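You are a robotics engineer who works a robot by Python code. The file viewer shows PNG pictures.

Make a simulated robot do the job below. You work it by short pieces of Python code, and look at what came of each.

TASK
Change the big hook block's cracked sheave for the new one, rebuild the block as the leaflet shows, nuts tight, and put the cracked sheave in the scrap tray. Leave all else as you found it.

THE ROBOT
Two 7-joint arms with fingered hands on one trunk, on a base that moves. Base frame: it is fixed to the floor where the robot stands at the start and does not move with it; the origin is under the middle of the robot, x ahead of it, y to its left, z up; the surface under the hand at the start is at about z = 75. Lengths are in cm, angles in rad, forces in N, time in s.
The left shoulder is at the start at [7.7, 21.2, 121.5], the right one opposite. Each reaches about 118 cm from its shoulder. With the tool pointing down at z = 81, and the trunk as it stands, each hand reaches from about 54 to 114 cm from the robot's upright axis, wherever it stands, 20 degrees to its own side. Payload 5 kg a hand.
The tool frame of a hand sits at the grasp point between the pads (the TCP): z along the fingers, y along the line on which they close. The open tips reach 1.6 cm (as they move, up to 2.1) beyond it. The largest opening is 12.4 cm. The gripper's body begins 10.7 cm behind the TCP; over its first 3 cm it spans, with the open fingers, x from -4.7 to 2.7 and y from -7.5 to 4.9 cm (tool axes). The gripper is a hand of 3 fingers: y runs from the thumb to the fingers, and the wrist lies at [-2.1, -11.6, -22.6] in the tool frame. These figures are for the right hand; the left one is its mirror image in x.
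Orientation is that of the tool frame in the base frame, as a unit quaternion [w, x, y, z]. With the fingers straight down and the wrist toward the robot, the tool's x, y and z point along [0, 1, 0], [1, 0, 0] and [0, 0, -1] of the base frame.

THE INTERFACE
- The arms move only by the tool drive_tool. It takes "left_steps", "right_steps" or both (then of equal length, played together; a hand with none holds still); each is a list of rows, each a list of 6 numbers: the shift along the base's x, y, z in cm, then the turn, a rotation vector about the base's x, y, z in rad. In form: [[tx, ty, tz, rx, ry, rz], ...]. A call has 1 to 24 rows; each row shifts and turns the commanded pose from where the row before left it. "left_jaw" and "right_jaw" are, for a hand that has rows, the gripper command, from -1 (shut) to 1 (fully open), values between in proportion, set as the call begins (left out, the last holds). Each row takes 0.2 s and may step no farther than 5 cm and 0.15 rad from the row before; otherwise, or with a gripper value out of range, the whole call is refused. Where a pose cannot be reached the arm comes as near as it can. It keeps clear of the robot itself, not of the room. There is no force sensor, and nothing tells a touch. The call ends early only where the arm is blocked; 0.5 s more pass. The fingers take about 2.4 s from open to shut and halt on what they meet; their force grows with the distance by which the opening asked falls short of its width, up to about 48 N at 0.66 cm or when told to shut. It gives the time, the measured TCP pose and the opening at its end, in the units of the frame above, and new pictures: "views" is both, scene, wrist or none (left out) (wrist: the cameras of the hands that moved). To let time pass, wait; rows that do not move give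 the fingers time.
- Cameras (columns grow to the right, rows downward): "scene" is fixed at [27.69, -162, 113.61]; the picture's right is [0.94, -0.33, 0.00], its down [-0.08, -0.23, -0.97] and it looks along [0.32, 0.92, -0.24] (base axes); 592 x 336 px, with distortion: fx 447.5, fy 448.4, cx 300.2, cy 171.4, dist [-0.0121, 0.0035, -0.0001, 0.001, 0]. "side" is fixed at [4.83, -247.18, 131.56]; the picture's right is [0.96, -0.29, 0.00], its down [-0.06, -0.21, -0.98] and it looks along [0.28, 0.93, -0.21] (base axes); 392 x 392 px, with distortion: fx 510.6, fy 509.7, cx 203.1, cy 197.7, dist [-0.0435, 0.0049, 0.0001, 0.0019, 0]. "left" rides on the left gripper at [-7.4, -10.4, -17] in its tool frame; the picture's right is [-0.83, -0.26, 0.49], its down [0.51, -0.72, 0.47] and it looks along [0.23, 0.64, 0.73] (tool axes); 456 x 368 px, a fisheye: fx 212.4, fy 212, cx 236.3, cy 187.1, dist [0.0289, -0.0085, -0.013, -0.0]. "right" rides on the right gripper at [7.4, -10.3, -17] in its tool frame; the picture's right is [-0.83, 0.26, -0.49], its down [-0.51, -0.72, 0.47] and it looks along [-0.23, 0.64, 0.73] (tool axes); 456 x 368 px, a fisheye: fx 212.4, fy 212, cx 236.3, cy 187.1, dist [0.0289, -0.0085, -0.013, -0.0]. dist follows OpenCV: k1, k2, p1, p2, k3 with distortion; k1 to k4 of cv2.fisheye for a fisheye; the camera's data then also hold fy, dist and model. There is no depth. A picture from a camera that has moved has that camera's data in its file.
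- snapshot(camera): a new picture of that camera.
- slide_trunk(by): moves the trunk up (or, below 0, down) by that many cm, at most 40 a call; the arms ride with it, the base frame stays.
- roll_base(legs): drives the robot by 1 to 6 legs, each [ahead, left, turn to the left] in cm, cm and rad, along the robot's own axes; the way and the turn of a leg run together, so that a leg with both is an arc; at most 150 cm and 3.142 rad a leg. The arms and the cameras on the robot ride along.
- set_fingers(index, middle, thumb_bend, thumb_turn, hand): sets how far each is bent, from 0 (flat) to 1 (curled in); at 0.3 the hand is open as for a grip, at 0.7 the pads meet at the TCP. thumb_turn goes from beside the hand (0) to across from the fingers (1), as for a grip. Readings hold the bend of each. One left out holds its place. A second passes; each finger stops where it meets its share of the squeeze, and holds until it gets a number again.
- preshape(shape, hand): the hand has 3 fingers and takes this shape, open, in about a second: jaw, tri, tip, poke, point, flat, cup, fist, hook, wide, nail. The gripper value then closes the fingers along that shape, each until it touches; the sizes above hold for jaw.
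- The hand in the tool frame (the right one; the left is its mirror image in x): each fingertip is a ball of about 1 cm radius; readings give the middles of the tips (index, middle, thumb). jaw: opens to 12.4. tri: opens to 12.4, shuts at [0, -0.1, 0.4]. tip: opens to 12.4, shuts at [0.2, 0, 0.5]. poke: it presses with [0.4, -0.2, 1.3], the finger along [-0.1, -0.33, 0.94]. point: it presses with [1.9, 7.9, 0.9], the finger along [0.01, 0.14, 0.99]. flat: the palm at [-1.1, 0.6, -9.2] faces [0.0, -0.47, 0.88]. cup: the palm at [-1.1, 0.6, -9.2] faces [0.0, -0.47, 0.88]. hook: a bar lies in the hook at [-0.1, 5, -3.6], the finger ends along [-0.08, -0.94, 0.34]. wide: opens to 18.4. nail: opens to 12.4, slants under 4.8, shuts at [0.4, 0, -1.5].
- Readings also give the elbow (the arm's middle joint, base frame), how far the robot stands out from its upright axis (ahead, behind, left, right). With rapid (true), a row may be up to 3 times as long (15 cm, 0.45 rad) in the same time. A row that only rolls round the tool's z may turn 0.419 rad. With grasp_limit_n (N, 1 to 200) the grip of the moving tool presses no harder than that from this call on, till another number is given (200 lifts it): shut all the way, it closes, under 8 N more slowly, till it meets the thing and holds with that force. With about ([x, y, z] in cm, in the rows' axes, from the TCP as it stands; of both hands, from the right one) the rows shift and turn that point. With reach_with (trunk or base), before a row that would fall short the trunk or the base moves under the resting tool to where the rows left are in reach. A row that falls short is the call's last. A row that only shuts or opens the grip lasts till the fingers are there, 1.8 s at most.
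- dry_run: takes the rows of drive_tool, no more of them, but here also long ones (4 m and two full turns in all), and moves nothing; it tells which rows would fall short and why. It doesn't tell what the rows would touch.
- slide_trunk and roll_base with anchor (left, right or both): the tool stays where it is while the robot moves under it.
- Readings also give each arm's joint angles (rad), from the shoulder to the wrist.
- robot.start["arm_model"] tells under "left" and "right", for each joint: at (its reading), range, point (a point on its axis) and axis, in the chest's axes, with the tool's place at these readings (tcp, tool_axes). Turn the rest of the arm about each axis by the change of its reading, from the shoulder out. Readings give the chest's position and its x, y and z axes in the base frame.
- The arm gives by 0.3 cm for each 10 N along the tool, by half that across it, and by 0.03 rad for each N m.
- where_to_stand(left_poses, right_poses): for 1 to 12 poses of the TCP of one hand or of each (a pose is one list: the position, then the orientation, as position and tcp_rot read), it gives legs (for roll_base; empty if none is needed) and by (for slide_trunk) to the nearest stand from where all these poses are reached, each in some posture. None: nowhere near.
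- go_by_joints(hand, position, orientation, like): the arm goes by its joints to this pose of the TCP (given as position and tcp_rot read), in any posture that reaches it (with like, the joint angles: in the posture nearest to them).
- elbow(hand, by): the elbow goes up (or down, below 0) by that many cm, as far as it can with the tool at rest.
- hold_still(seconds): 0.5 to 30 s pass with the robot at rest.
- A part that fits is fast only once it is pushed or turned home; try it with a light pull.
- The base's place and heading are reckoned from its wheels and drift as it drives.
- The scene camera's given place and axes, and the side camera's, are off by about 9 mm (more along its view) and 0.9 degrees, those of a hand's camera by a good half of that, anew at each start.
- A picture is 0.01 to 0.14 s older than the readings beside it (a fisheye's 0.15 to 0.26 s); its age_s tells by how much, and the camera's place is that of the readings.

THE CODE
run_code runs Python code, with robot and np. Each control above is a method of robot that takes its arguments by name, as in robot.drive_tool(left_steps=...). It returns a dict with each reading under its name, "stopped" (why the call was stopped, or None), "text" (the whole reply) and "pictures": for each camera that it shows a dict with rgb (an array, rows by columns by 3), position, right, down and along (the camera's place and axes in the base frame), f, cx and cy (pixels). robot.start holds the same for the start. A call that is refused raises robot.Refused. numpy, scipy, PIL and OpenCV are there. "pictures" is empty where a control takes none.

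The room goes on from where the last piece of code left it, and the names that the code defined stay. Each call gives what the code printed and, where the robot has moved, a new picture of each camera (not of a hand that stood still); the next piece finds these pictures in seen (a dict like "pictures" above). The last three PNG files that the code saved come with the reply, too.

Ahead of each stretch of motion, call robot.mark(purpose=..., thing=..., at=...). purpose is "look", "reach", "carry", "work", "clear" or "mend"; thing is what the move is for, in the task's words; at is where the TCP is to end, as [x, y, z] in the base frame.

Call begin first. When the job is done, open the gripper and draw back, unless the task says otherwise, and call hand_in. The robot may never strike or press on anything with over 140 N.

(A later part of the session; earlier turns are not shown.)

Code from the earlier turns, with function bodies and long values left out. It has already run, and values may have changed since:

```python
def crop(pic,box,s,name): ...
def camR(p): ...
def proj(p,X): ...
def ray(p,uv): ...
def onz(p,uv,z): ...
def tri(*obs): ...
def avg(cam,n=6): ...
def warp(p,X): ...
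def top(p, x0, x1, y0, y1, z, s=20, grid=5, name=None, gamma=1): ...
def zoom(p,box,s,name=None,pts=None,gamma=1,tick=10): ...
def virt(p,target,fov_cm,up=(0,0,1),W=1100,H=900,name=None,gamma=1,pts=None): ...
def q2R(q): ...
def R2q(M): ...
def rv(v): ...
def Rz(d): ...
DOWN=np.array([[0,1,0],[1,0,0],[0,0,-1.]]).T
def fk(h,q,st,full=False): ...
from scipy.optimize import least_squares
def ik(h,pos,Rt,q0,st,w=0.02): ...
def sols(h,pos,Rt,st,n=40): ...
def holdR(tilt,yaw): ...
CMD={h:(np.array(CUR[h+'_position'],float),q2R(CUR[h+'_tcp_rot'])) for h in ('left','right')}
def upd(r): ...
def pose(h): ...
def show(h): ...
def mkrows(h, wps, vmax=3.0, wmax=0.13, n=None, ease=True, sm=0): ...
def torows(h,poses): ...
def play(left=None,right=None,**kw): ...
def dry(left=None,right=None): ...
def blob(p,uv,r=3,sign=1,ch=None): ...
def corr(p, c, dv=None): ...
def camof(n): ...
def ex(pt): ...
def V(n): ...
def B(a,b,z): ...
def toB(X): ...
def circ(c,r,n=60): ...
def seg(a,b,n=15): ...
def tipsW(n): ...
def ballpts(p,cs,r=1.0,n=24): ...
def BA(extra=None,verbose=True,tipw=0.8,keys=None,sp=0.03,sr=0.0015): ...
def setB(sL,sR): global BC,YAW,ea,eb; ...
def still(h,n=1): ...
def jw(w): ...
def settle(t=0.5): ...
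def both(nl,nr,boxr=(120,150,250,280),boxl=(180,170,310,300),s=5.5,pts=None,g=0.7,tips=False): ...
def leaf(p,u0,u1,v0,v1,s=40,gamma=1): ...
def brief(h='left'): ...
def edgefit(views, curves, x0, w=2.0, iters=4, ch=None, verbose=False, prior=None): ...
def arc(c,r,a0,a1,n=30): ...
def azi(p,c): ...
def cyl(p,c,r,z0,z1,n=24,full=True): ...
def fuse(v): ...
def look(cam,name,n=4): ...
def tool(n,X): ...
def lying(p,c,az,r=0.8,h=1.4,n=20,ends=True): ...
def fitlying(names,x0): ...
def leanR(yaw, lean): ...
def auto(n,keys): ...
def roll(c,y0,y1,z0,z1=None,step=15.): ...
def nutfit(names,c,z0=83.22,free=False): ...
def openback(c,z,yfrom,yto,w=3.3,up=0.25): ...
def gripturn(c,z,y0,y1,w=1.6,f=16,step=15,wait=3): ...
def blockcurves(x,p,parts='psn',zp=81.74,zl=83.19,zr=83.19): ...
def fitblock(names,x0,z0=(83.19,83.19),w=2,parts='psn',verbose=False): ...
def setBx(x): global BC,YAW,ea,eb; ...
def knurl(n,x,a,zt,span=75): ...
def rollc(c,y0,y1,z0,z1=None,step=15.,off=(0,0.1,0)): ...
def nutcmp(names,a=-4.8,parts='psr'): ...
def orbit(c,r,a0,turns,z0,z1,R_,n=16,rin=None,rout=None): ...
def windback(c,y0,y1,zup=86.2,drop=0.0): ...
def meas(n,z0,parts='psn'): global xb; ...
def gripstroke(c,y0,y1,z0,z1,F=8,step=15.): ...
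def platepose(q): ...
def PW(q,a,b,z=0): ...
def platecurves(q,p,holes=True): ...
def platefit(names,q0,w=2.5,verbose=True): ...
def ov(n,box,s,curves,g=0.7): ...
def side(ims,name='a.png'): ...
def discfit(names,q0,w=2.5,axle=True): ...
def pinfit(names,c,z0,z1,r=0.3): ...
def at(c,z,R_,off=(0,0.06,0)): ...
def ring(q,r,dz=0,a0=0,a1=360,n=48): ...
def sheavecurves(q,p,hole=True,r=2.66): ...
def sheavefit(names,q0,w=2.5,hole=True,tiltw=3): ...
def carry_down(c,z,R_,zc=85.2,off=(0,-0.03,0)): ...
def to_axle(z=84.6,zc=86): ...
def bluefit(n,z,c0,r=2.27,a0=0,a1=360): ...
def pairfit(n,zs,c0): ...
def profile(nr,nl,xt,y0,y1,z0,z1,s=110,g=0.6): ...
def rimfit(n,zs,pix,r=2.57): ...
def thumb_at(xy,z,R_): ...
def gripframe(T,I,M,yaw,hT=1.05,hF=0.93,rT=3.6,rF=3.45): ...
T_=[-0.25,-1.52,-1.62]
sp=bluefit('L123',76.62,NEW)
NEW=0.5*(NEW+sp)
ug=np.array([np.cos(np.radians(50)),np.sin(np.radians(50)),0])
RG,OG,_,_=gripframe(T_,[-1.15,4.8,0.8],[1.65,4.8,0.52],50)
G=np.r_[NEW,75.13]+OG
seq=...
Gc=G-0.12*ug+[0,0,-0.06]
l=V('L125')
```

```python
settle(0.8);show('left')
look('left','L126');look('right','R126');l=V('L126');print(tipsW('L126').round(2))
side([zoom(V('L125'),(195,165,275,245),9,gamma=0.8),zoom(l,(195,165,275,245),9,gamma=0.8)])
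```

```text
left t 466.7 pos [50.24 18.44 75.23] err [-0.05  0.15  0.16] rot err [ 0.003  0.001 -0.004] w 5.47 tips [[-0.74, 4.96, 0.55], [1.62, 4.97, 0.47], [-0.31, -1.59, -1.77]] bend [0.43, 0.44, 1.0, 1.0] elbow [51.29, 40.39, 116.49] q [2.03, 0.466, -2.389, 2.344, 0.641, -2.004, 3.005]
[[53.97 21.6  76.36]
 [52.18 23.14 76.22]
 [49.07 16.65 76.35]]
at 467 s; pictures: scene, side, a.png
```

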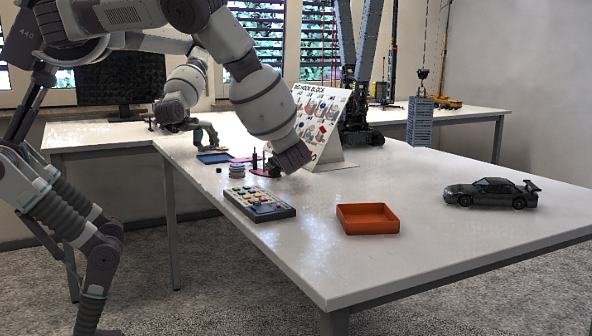

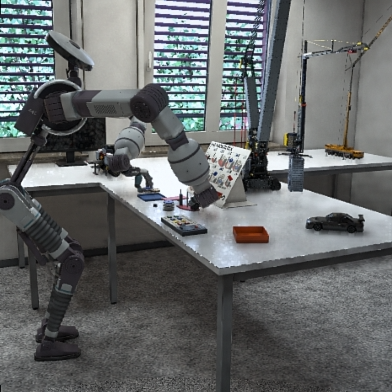

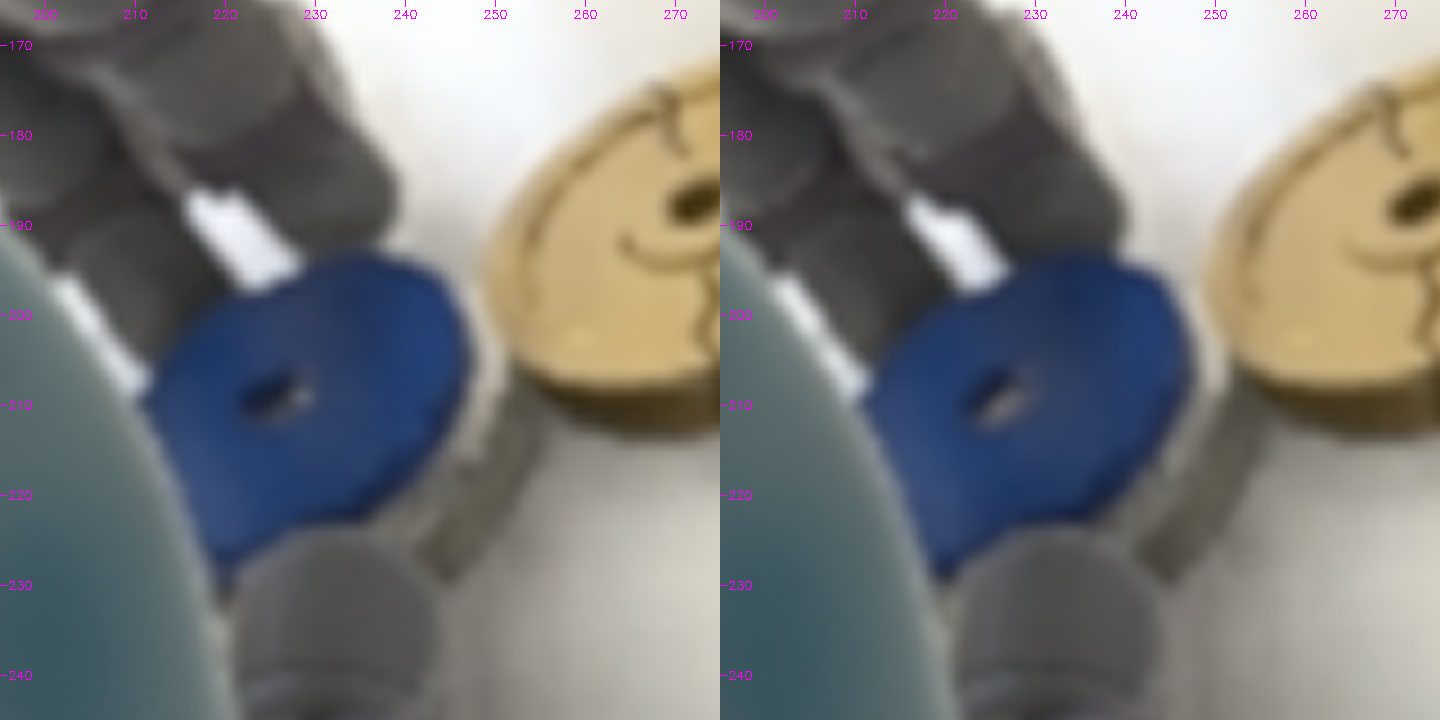

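```python
play(left=[(Gc+[0,0,d],RG) for d in (0.15,0.35,0.6,0.75)])
show('left')
look('left','L127');look('right','R127');l=V('L127')
side([zoom(V('L126'),(195,165,275,245),9,gamma=0.8),zoom(l,(195,165,275,245),9,gamma=0.8)]);side([zoom(V('R126'),(85,195,130,240),16,gamma=0.8),zoom(V('R127'),(85,195,130,240),16,gamma=0.8)],'b.png')
```

```text
left t 467.7 pos [50.34 18.39 75.94] err [0.05 0.1  0.12] rot err [ 0.001  0.002 -0.002] w 5.22 tips [[-0.78, 4.74, 0.56], [1.59, 4.72, 0.43], [-0.3, -1.65, -1.59]] bend [0.45, 0.46, 0.99, 1.0] elbow [51.27, 40.74, 116.84] q [2.037, 0.473, -2.381, 2.354, 0.648, -2.009, 3.0]
at 468 s; pictures: scene, left, side, a.png, b.png
```

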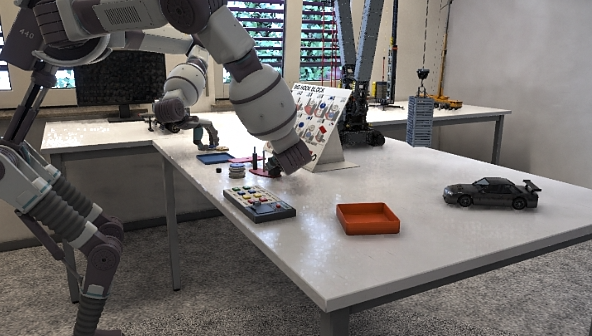

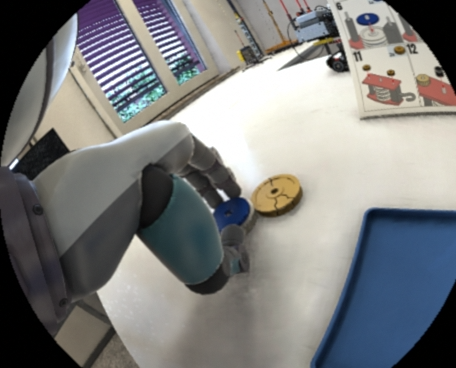

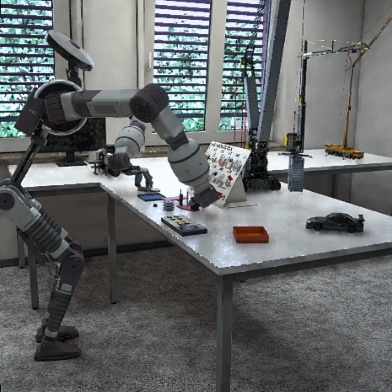

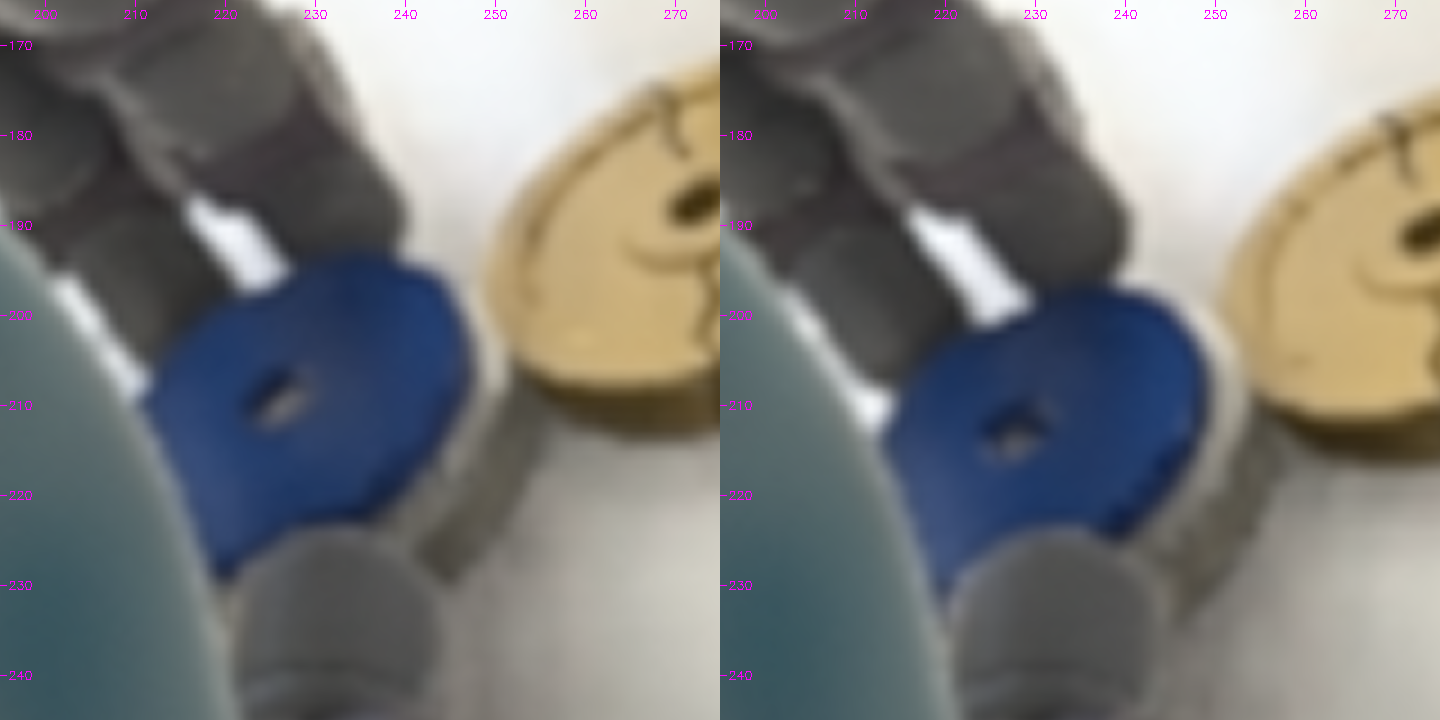

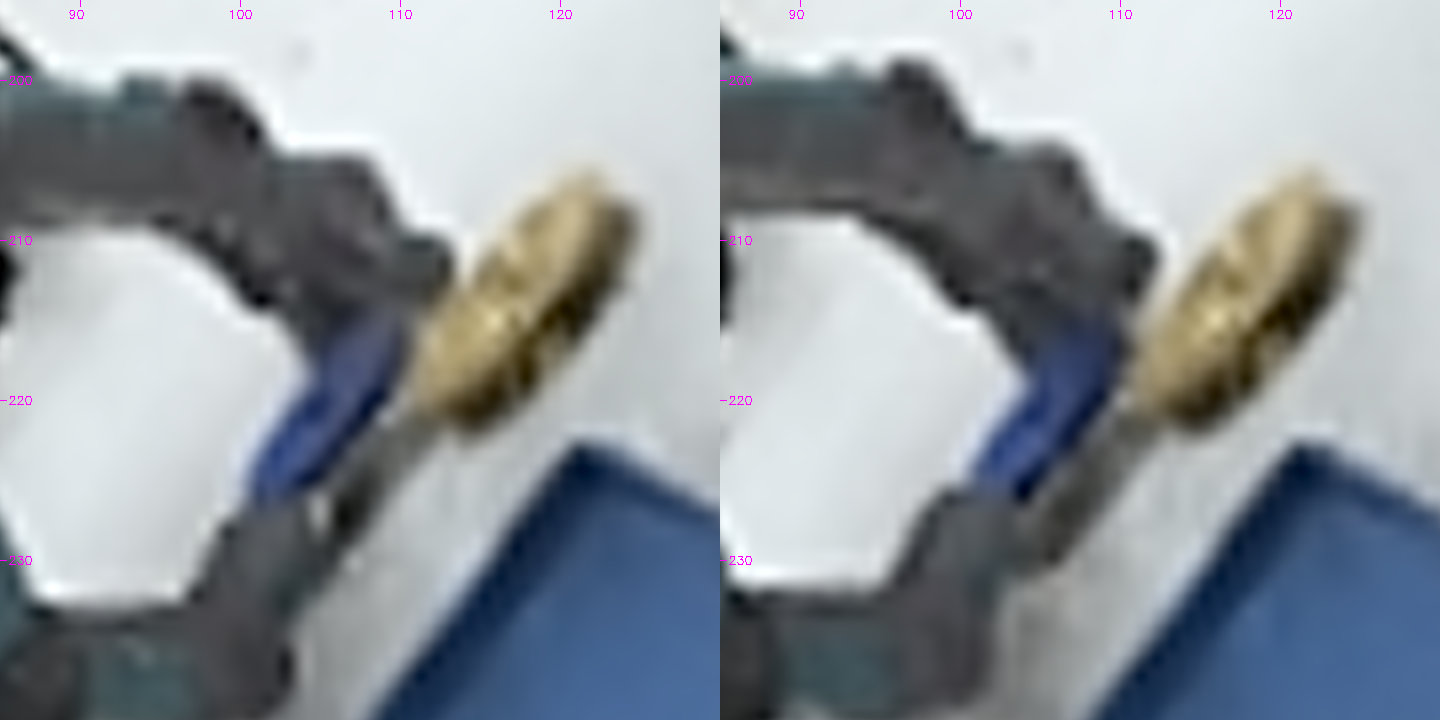

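```python
r=upd(robot.set_fingers(index=0.37,middle=0.38,hand='left'));settle(0.5);show('left')
look('left','L128');look('right','R128');l=V('L128');print(tipsW('L128').round(2))
side([zoom(V('L124'),(195,165,275,245),9,gamma=0.8),zoom(l,(195,165,275,245),9,gamma=0.8)]);side([zoom(V('R124'),(85,195,130,240),16,gamma=0.8),zoom(V('R128'),(85,195,130,240),16,gamma=0.8)],'b.png')
for n in('L124','L126','L128'): print(n,bluefit(n,76.62,NEW).round(2),edgefit([V(n)],lambda q,p:sheavecurves([q[0],q[1],76.13,0,0],p,True,2.65),[55.5,16.8],w=3,iters=5).round(2))
```

```text
left t 469.4 pos [50.33 18.38 75.92] err [0.04 0.09 0.1 ] rot err [ 0.001  0.002 -0.004] w 6.47 tips [[-0.9, 6.1, 0.47], [1.61, 5.78, 0.39], [-0.3, -1.65, -1.59]] bend [0.37, 0.38, 0.99, 1.0] elbow [51.27, 40.74, 116.84] q [2.037, 0.473, -2.381, 2.354, 0.648, -2.009, 3.0]
[[54.73 22.34 77.49]
 [52.63 23.74 77.22]
 [49.05 16.68 76.84]]
med res 0.24 n 31
L124 [51.25 19.38] [55.47 16.6 ]
med res 0.34 n 27
L126 [51.2  19.49] [55.46 16.64]
med res 0.20 n 22
L128 [51.16 19.5 ] [55.49 16.74]
at 469 s; pictures: scene, left, side, a.png, b.png
```

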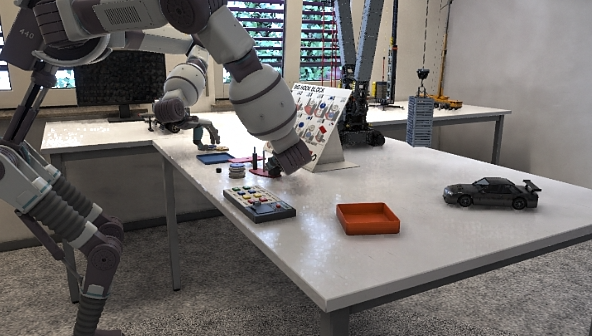

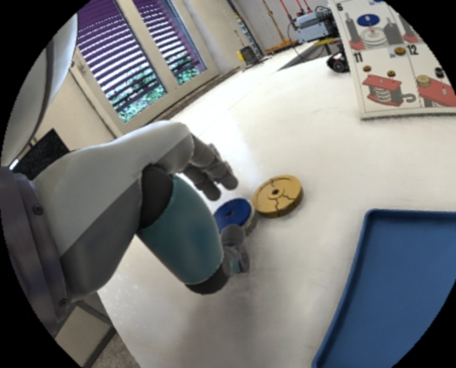

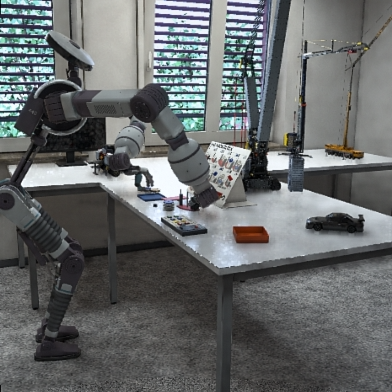

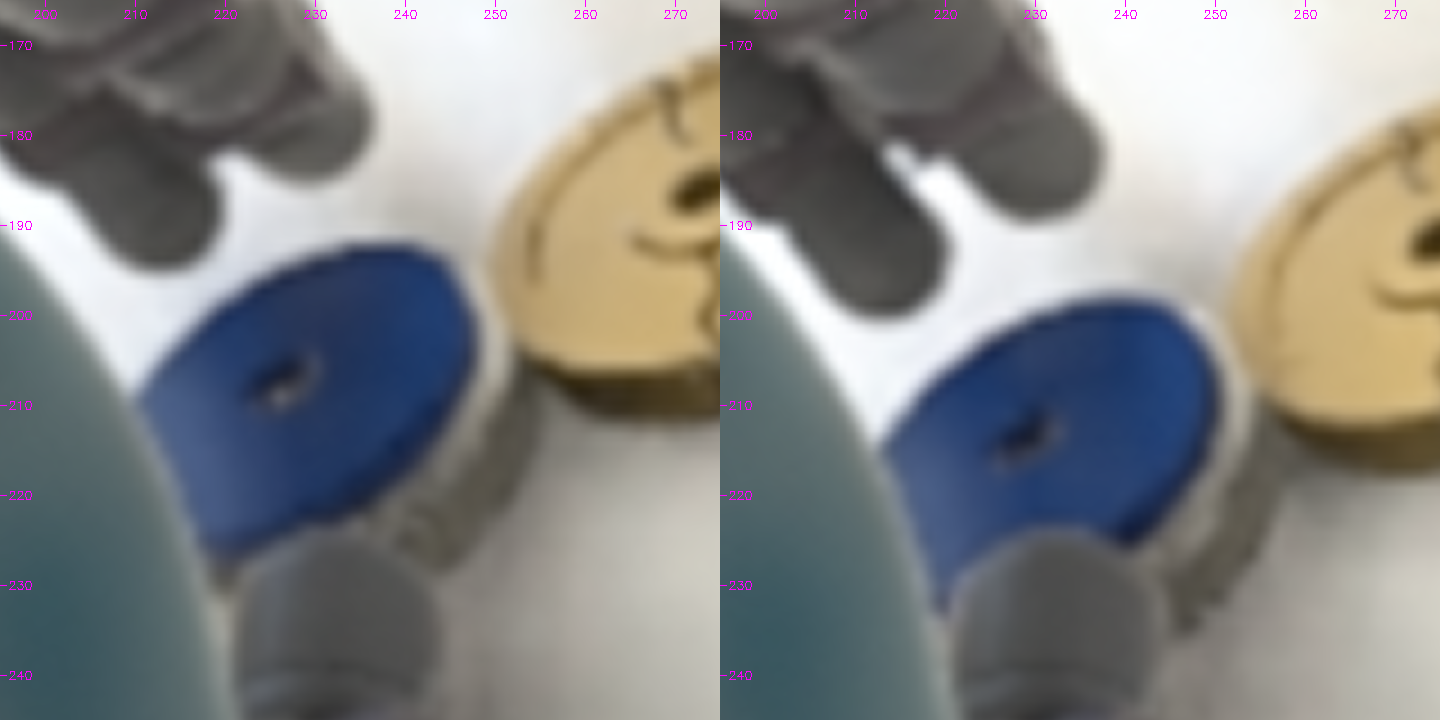

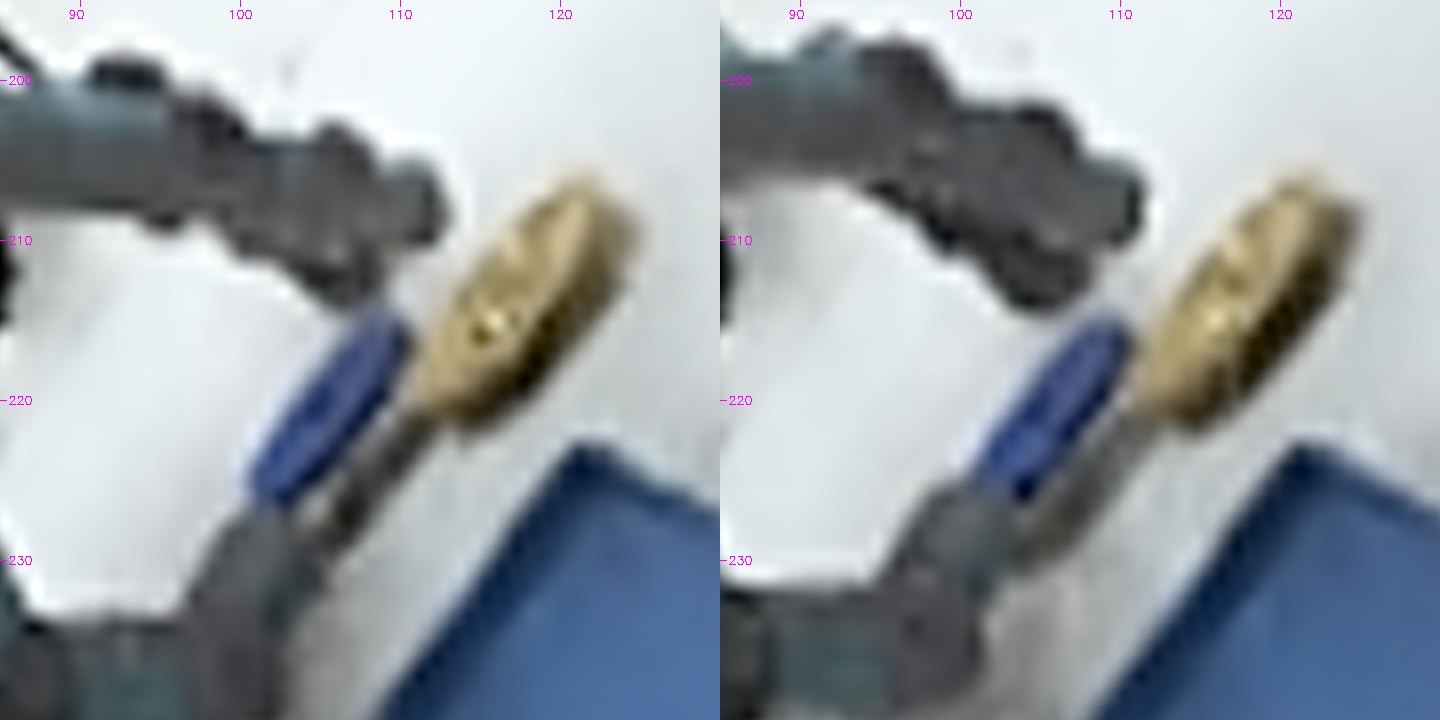

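```python
import inspect
show('left');show('right')
look('left','L129');look('right','R129');look('scene','C129')
side([zoom(V('L129'),(0,0,456,368),2,gamma=0.8)],'a.png')
side([zoom(V('R129'),(0,0,456,368),2,gamma=0.8)],'b.png')
side([zoom(V('C129'),(0,0,592,336),2,gamma=0.8)],'c.png')
```

```text
left t 469.4 pos [50.33 18.38 75.92] err [0.04 0.09 0.1 ] rot err [ 0.001  0.002 -0.004] w 6.47 tips [[-0.9, 6.1, 0.47], [1.61, 5.78, 0.39], [-0.3, -1.65, -1.59]] bend [0.37, 0.38, 0.99, 1.0] elbow [51.27, 40.74, 116.84] q [2.037, 0.473, -2.381, 2.354, 0.648, -2.009, 3.0]
right t 469.4 pos [ 64.67 -29.19  78.62] err [ 0.21  0.06 -0.03] rot err [ 0.002 -0.004 -0.001] w 2.13 tips [[0.5, 1.99, 0.36], [-1.63, 2.02, 0.39], [-0.14, -2.4, 0.27]] bend [0.64, 0.63, 0.61, 1.0] elbow [39.48, -57.11, 124.36] q [-0.86, 2.265, 0.34, 1.494, 0.703, 0.965, 1.819]
at 469 s; pictures: a.png, b.png, c.png
```

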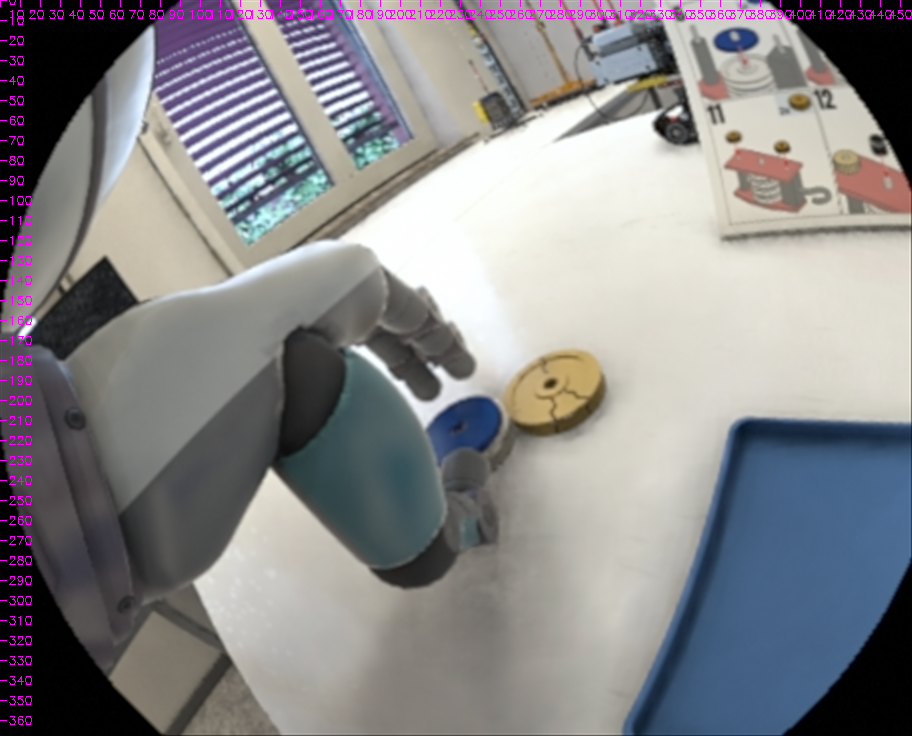

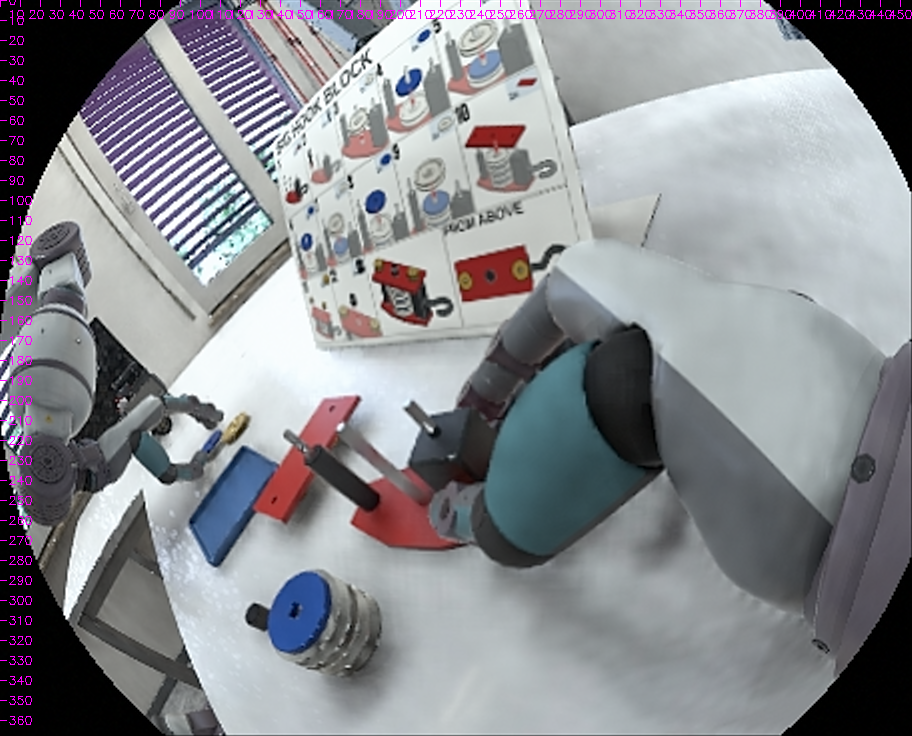

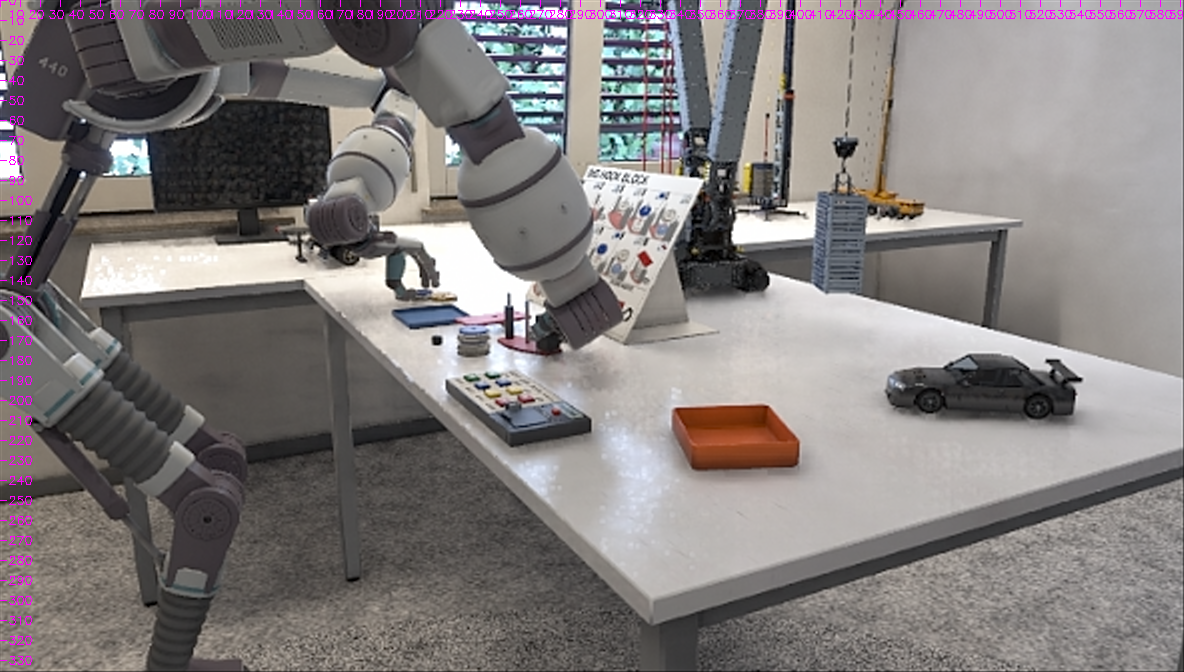

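```python
v=V('L129')
s2=bluefit('L129',76.62,(51.2,19.7),a0=-60,a1=130);print(s2)
side([ov('L129',(180,160,300,280),8,[arc(np.r_[s2,76.62],2.27,0,360,48),ballpts(v,tipsW('L129'))]+sheavecurves([s2[0],s2[1],76.13,0,0],v,False,2.6),0.9)],'a.png')
print(tipsW('L129').round(2))
T=(-0.3,-1.62,-1.62)
for I,M in [((-0.9,4.9,0.55),(1.6,4.9,0.47)),((-0.85,4.7,0.55),(1.6,4.7,0.5))]:
    R_,o,res,an=gripframe(T,I,M,42);print(o.round(2),res,an)
side([zoom(V('C129'),(180,105,250,165),14,gamma=0.9)],'b.png')
side([zoom(V('R129'),(55,185,135,255),12,gamma=0.9)],'c.png')
```

```text
med res 0.20 n 36
[51.1312549  19.47876637]
[[54.73 22.34 77.49]
 [52.63 23.74 77.22]
 [49.05 16.68 76.84]]
[-0.97 -1.29 -0.02] [ 0.   -0.   -0.    0.06  0.02  0.04] [-17.2  -1.8]
[-0.8  -1.27 -0.  ] [-0.    0.    0.   -0.05 -0.01 -0.04] [-17.8  -1.1]
at 469 s; pictures: a.png, b.png, c.png
```

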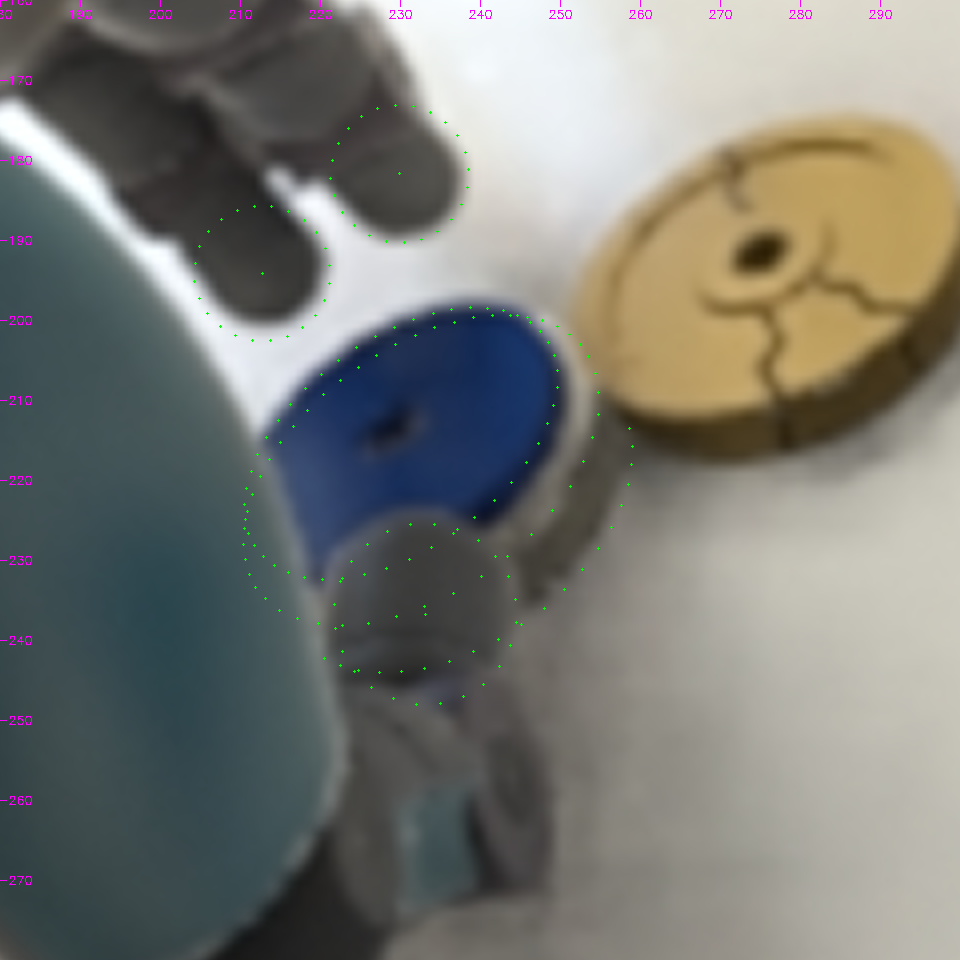

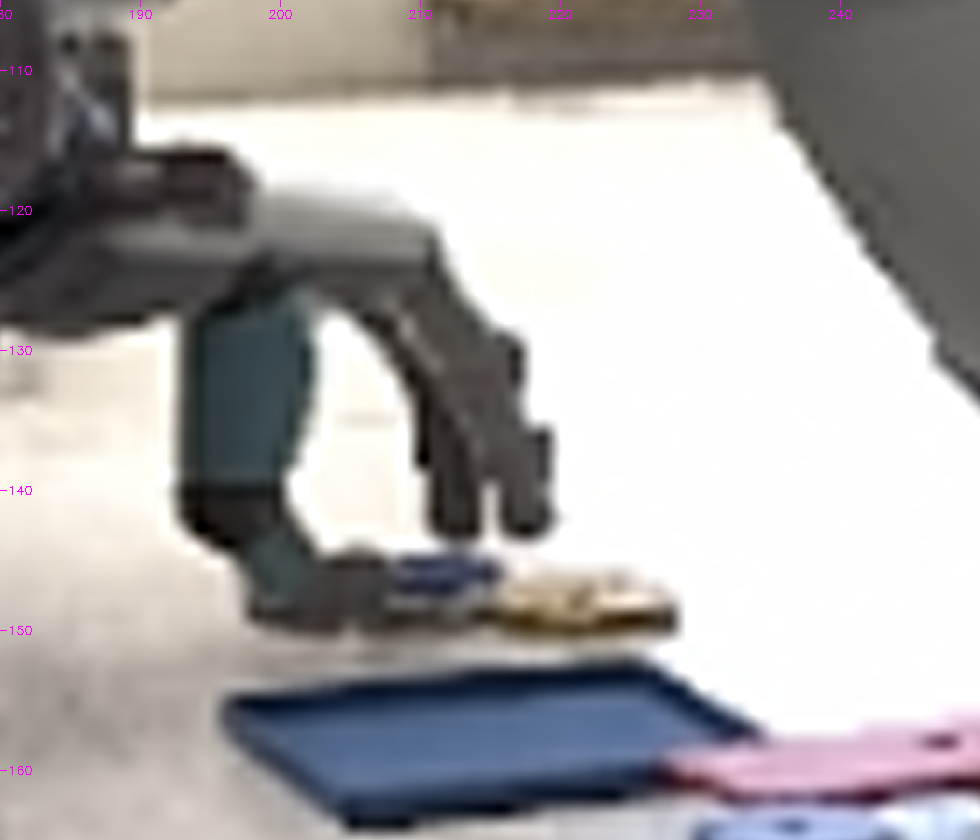

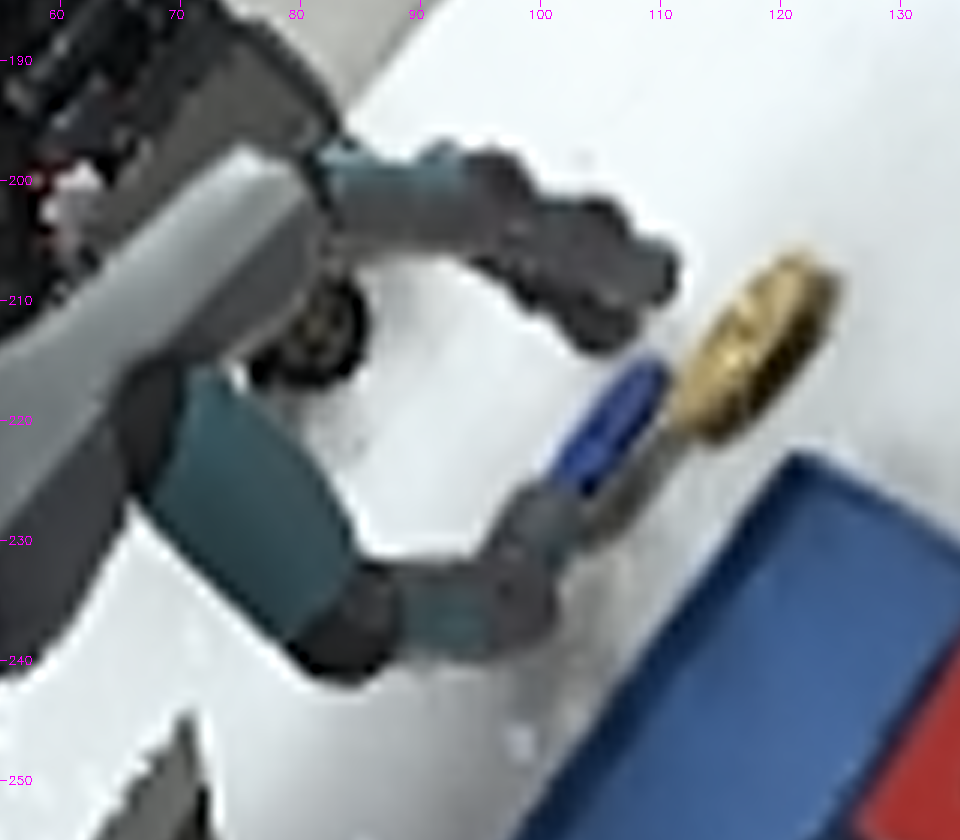

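```python
NEW=np.array([51.13,19.5])
RG,o,res,an=gripframe((-0.3,-1.63,-1.61),(-0.87,4.8,0.55),(1.6,4.8,0.48),42)
G0=np.r_[NEW,75.1]+o;print(G0,an)
u=np.array([np.cos(np.radians(42)),np.sin(np.radians(42)),0])
rows=mkrows('left',[(G0+[0,0,0.22]-0.15*u,RG)],n=4)
dry(left=rows)
robot.mark(purpose='mend',thing='new sheave',at=G0.round(1).tolist())
play(left=rows,grasp_limit_n=4)
show('left')
upd(robot.set_fingers(index=0.55,middle=0.55,hand='left'));show('left')
settle(1.5);show('left')
look('left','L130');print(tipsW('L130').round(2))
look('right','R130');look('scene','C130')
side([ov('L130',(180,160,300,280),8,[ballpts(V('L130'),tipsW('L130'))],0.9)],'a.png')
```

```text
[50.24329427 18.22483209 75.09428216] [-17.4  -1.6]
every row is in reach
left fingertips at the last pose, as now bent (base frame): [[55.0, 21.5, 76.7], [53.2, 23.2, 76.7], [48.7, 16.6, 76.4]]
left t 470.8 pos [49.91 18.19 75.34] err [-0.22  0.07  0.03] rot err [ 0.004 -0.002 -0.   ] w 6.47 tips [[-0.9, 6.1, 0.47], [1.61, 5.78, 0.39], [-0.3, -1.65, -1.59]] bend [0.37, 0.38, 0.99, 1.0] elbow [50.16, 42.77, 116.42] q [2.021, 0.517, -2.377, 2.375, 0.543, -1.974, 2.822]
left t 472.1 pos [49.9  18.22 75.36] err [-0.23  0.1   0.05] rot err [ 0.003 -0.001 -0.002] w 5.41 tips [[-0.95, 4.9, 0.68], [1.6, 4.86, 0.51], [-0.3, -1.65, -1.59]] bend [0.44, 0.45, 0.99, 1.0] elbow [49.9, 42.41, 116.36] q [2.021, 0.518, -2.377, 2.375, 0.545, -1.974, 2.822]
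left t 473.6 pos [49.9  18.21 75.38] err [-0.23  0.09  0.07] rot err [ 0.003 -0.001 -0.002] w 5.36 tips [[-0.89, 4.88, 0.67], [1.59, 4.78, 0.5], [-0.14, -1.66, -1.52]] bend [0.44, 0.45, 0.99, 1.0] elbow [49.9, 42.41, 116.36] q [2.021, 0.518, -2.377, 2.375, 0.545, -1.974, 2.822]
[[54.11 20.76 76.19]
 [52.35 22.52 76.26]
 [48.46 16.74 76.29]]
at 474 s; pictures: scene, left, side, a.png
```

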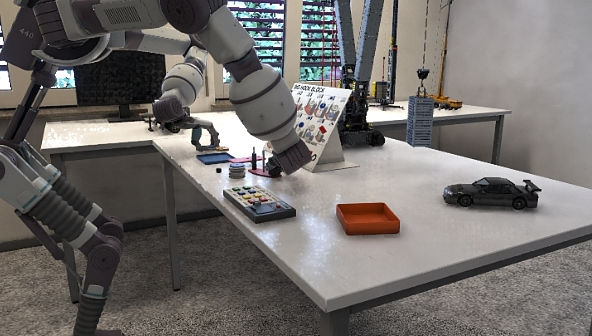

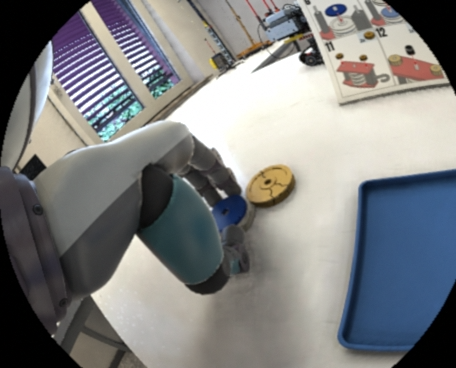

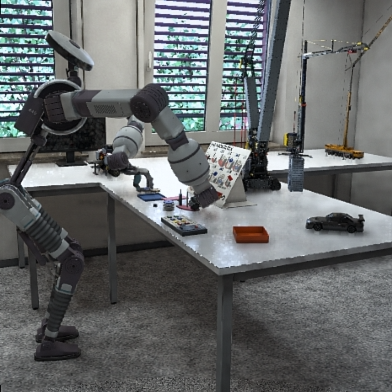

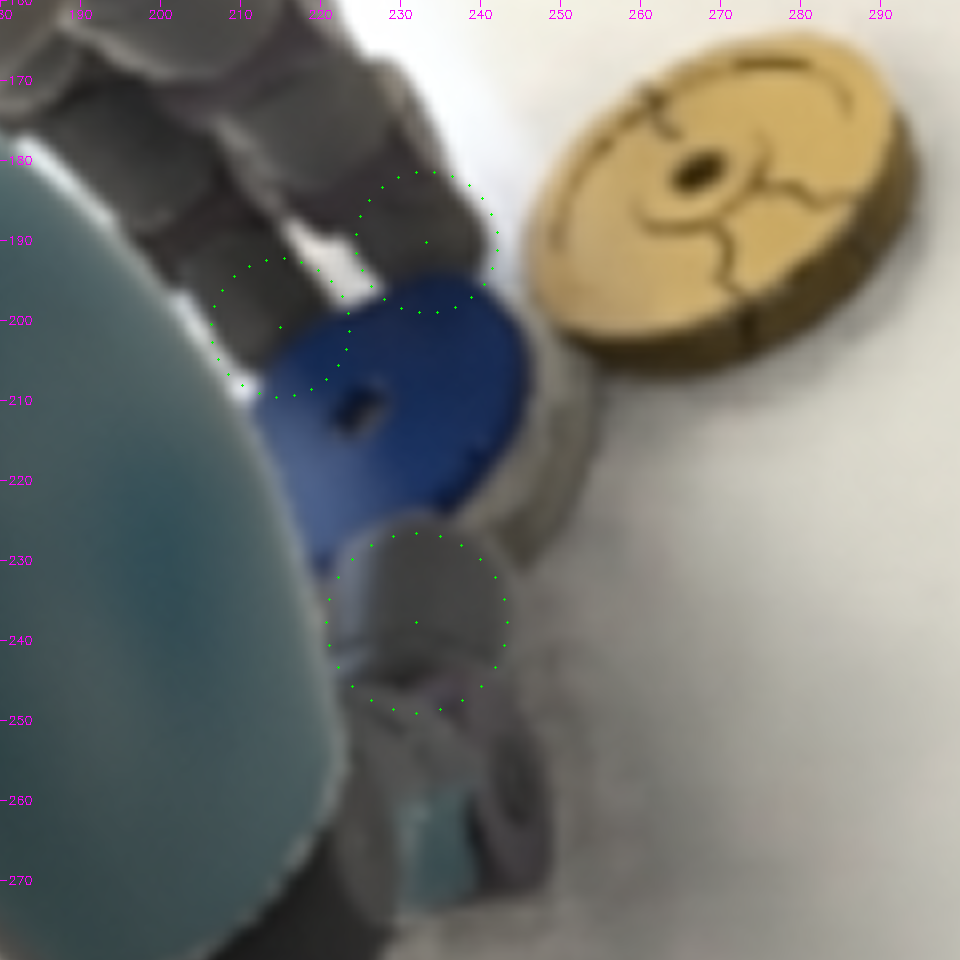

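```python
p,R_=CMD['left']
play(left=mkrows('left',[(p-[0,0,0.45],R_)],n=3)+[(p-[0,0,0.45],R_)]);settle(0.5);show('left')
look('left','L131');print(tipsW('L131').round(2))
s2,qn,im=pairfit('L131',76.13,(51.1,19.5))
side([ov('L131',(190,170,280,260),10,[ballpts(V('L131'),tipsW('L131'))],0.9),im],'a.png')
```

```text
left t 475.3 pos [49.92 18.08 75.07] err [-0.21 -0.04  0.21] rot err [ 0.006 -0.007  0.002] w 5.41 tips [[-0.96, 4.9, 0.52], [1.6, 4.89, 0.43], [-0.14, -1.66, -1.52]] bend [0.44, 0.45, 0.99, 1.0] elbow [48.79, 44.79, 113.61] q [1.944, 0.569, -2.306, 2.365, 0.48, -2.016, 2.745]
[[54.17 20.62 76.1 ]
 [52.43 22.51 76.11]
 [48.5  16.65 76.  ]]
med res 0.31 n 26
spacer [50.94 19.11] sheave [51.18 19.66] diff [-0.24 -0.55] sheave in tool [ 0.31  2.2  -0.42]
at 475 s; pictures: scene, left, side, a.png
```

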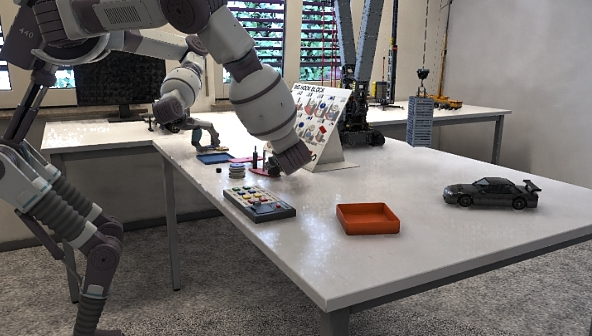

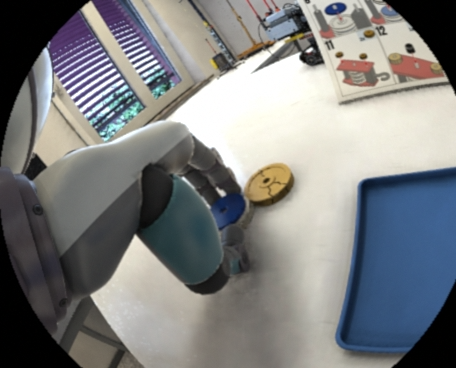

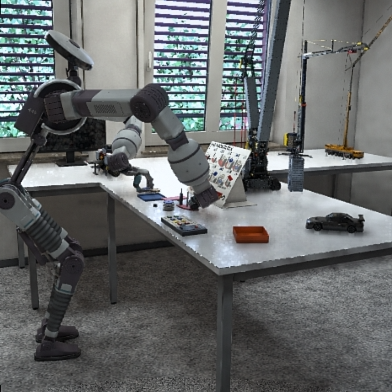

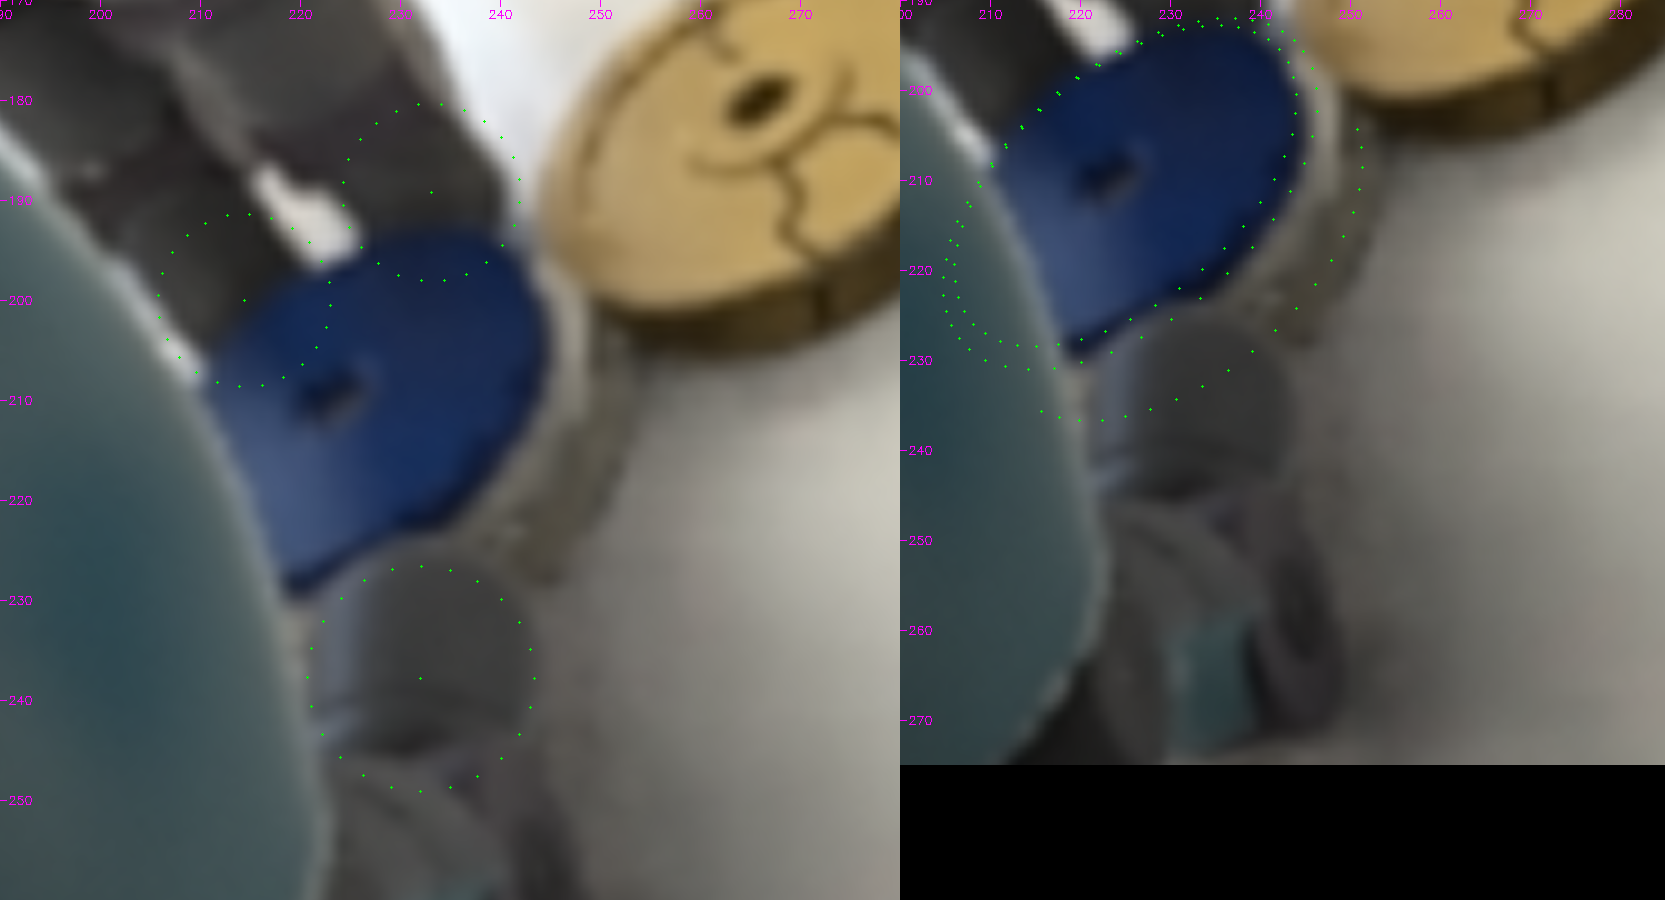

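```python
play(left=still('left',1),grasp_limit_n=9)
upd(robot.set_fingers(index=0.55,middle=0.55,hand='left'));brief()
p,R_=CMD['left']
robot.mark(purpose='carry',thing='new sheave',at=(p+[0,0,1.9]).round(1).tolist())
play(left=[(p+[0,0,z],R_) for z in (0.2,0.45,0.75,1.1,1.5,1.8,1.9)]);settle(0.5);show('left')
look('left','L132');print(tipsW('L132').round(2));look('right','R132');look('scene','C132')
side([ov('L132',(190,170,280,260),10,[ballpts(V('L132'),tipsW('L132'))],0.9),zoom(V('R132'),(65,190,135,250),12,gamma=0.9)],'a.png')
```

```text
left t 476.6 cmd [50.13 18.12 74.86] err [-0.22 -0.03  0.22] rot [ 0.008 -0.004  0.003] w 5.34 tips [[-0.92, 4.81, 0.6], [1.6, 4.89, 0.43], [-0.14, -1.66, -1.52]]
left t 478.7 pos [50.07 18.17 76.72] err [-0.06  0.05 -0.04] rot err [-0.001  0.001 -0.   ] w 5.33 tips [[-0.95, 4.73, 0.62], [1.54, 4.83, 0.39], [-0.19, -1.73, -1.67]] bend [0.45, 0.45, 0.98, 1.0] elbow [48.99, 44.74, 115.26] q [1.988, 0.576, -2.302, 2.395, 0.513, -2.009, 2.744]
[[54.21 20.59 77.58]
 [52.57 22.47 77.76]
 [48.59 16.6  77.83]]
at 479 s; pictures: scene, left, side, a.png
```

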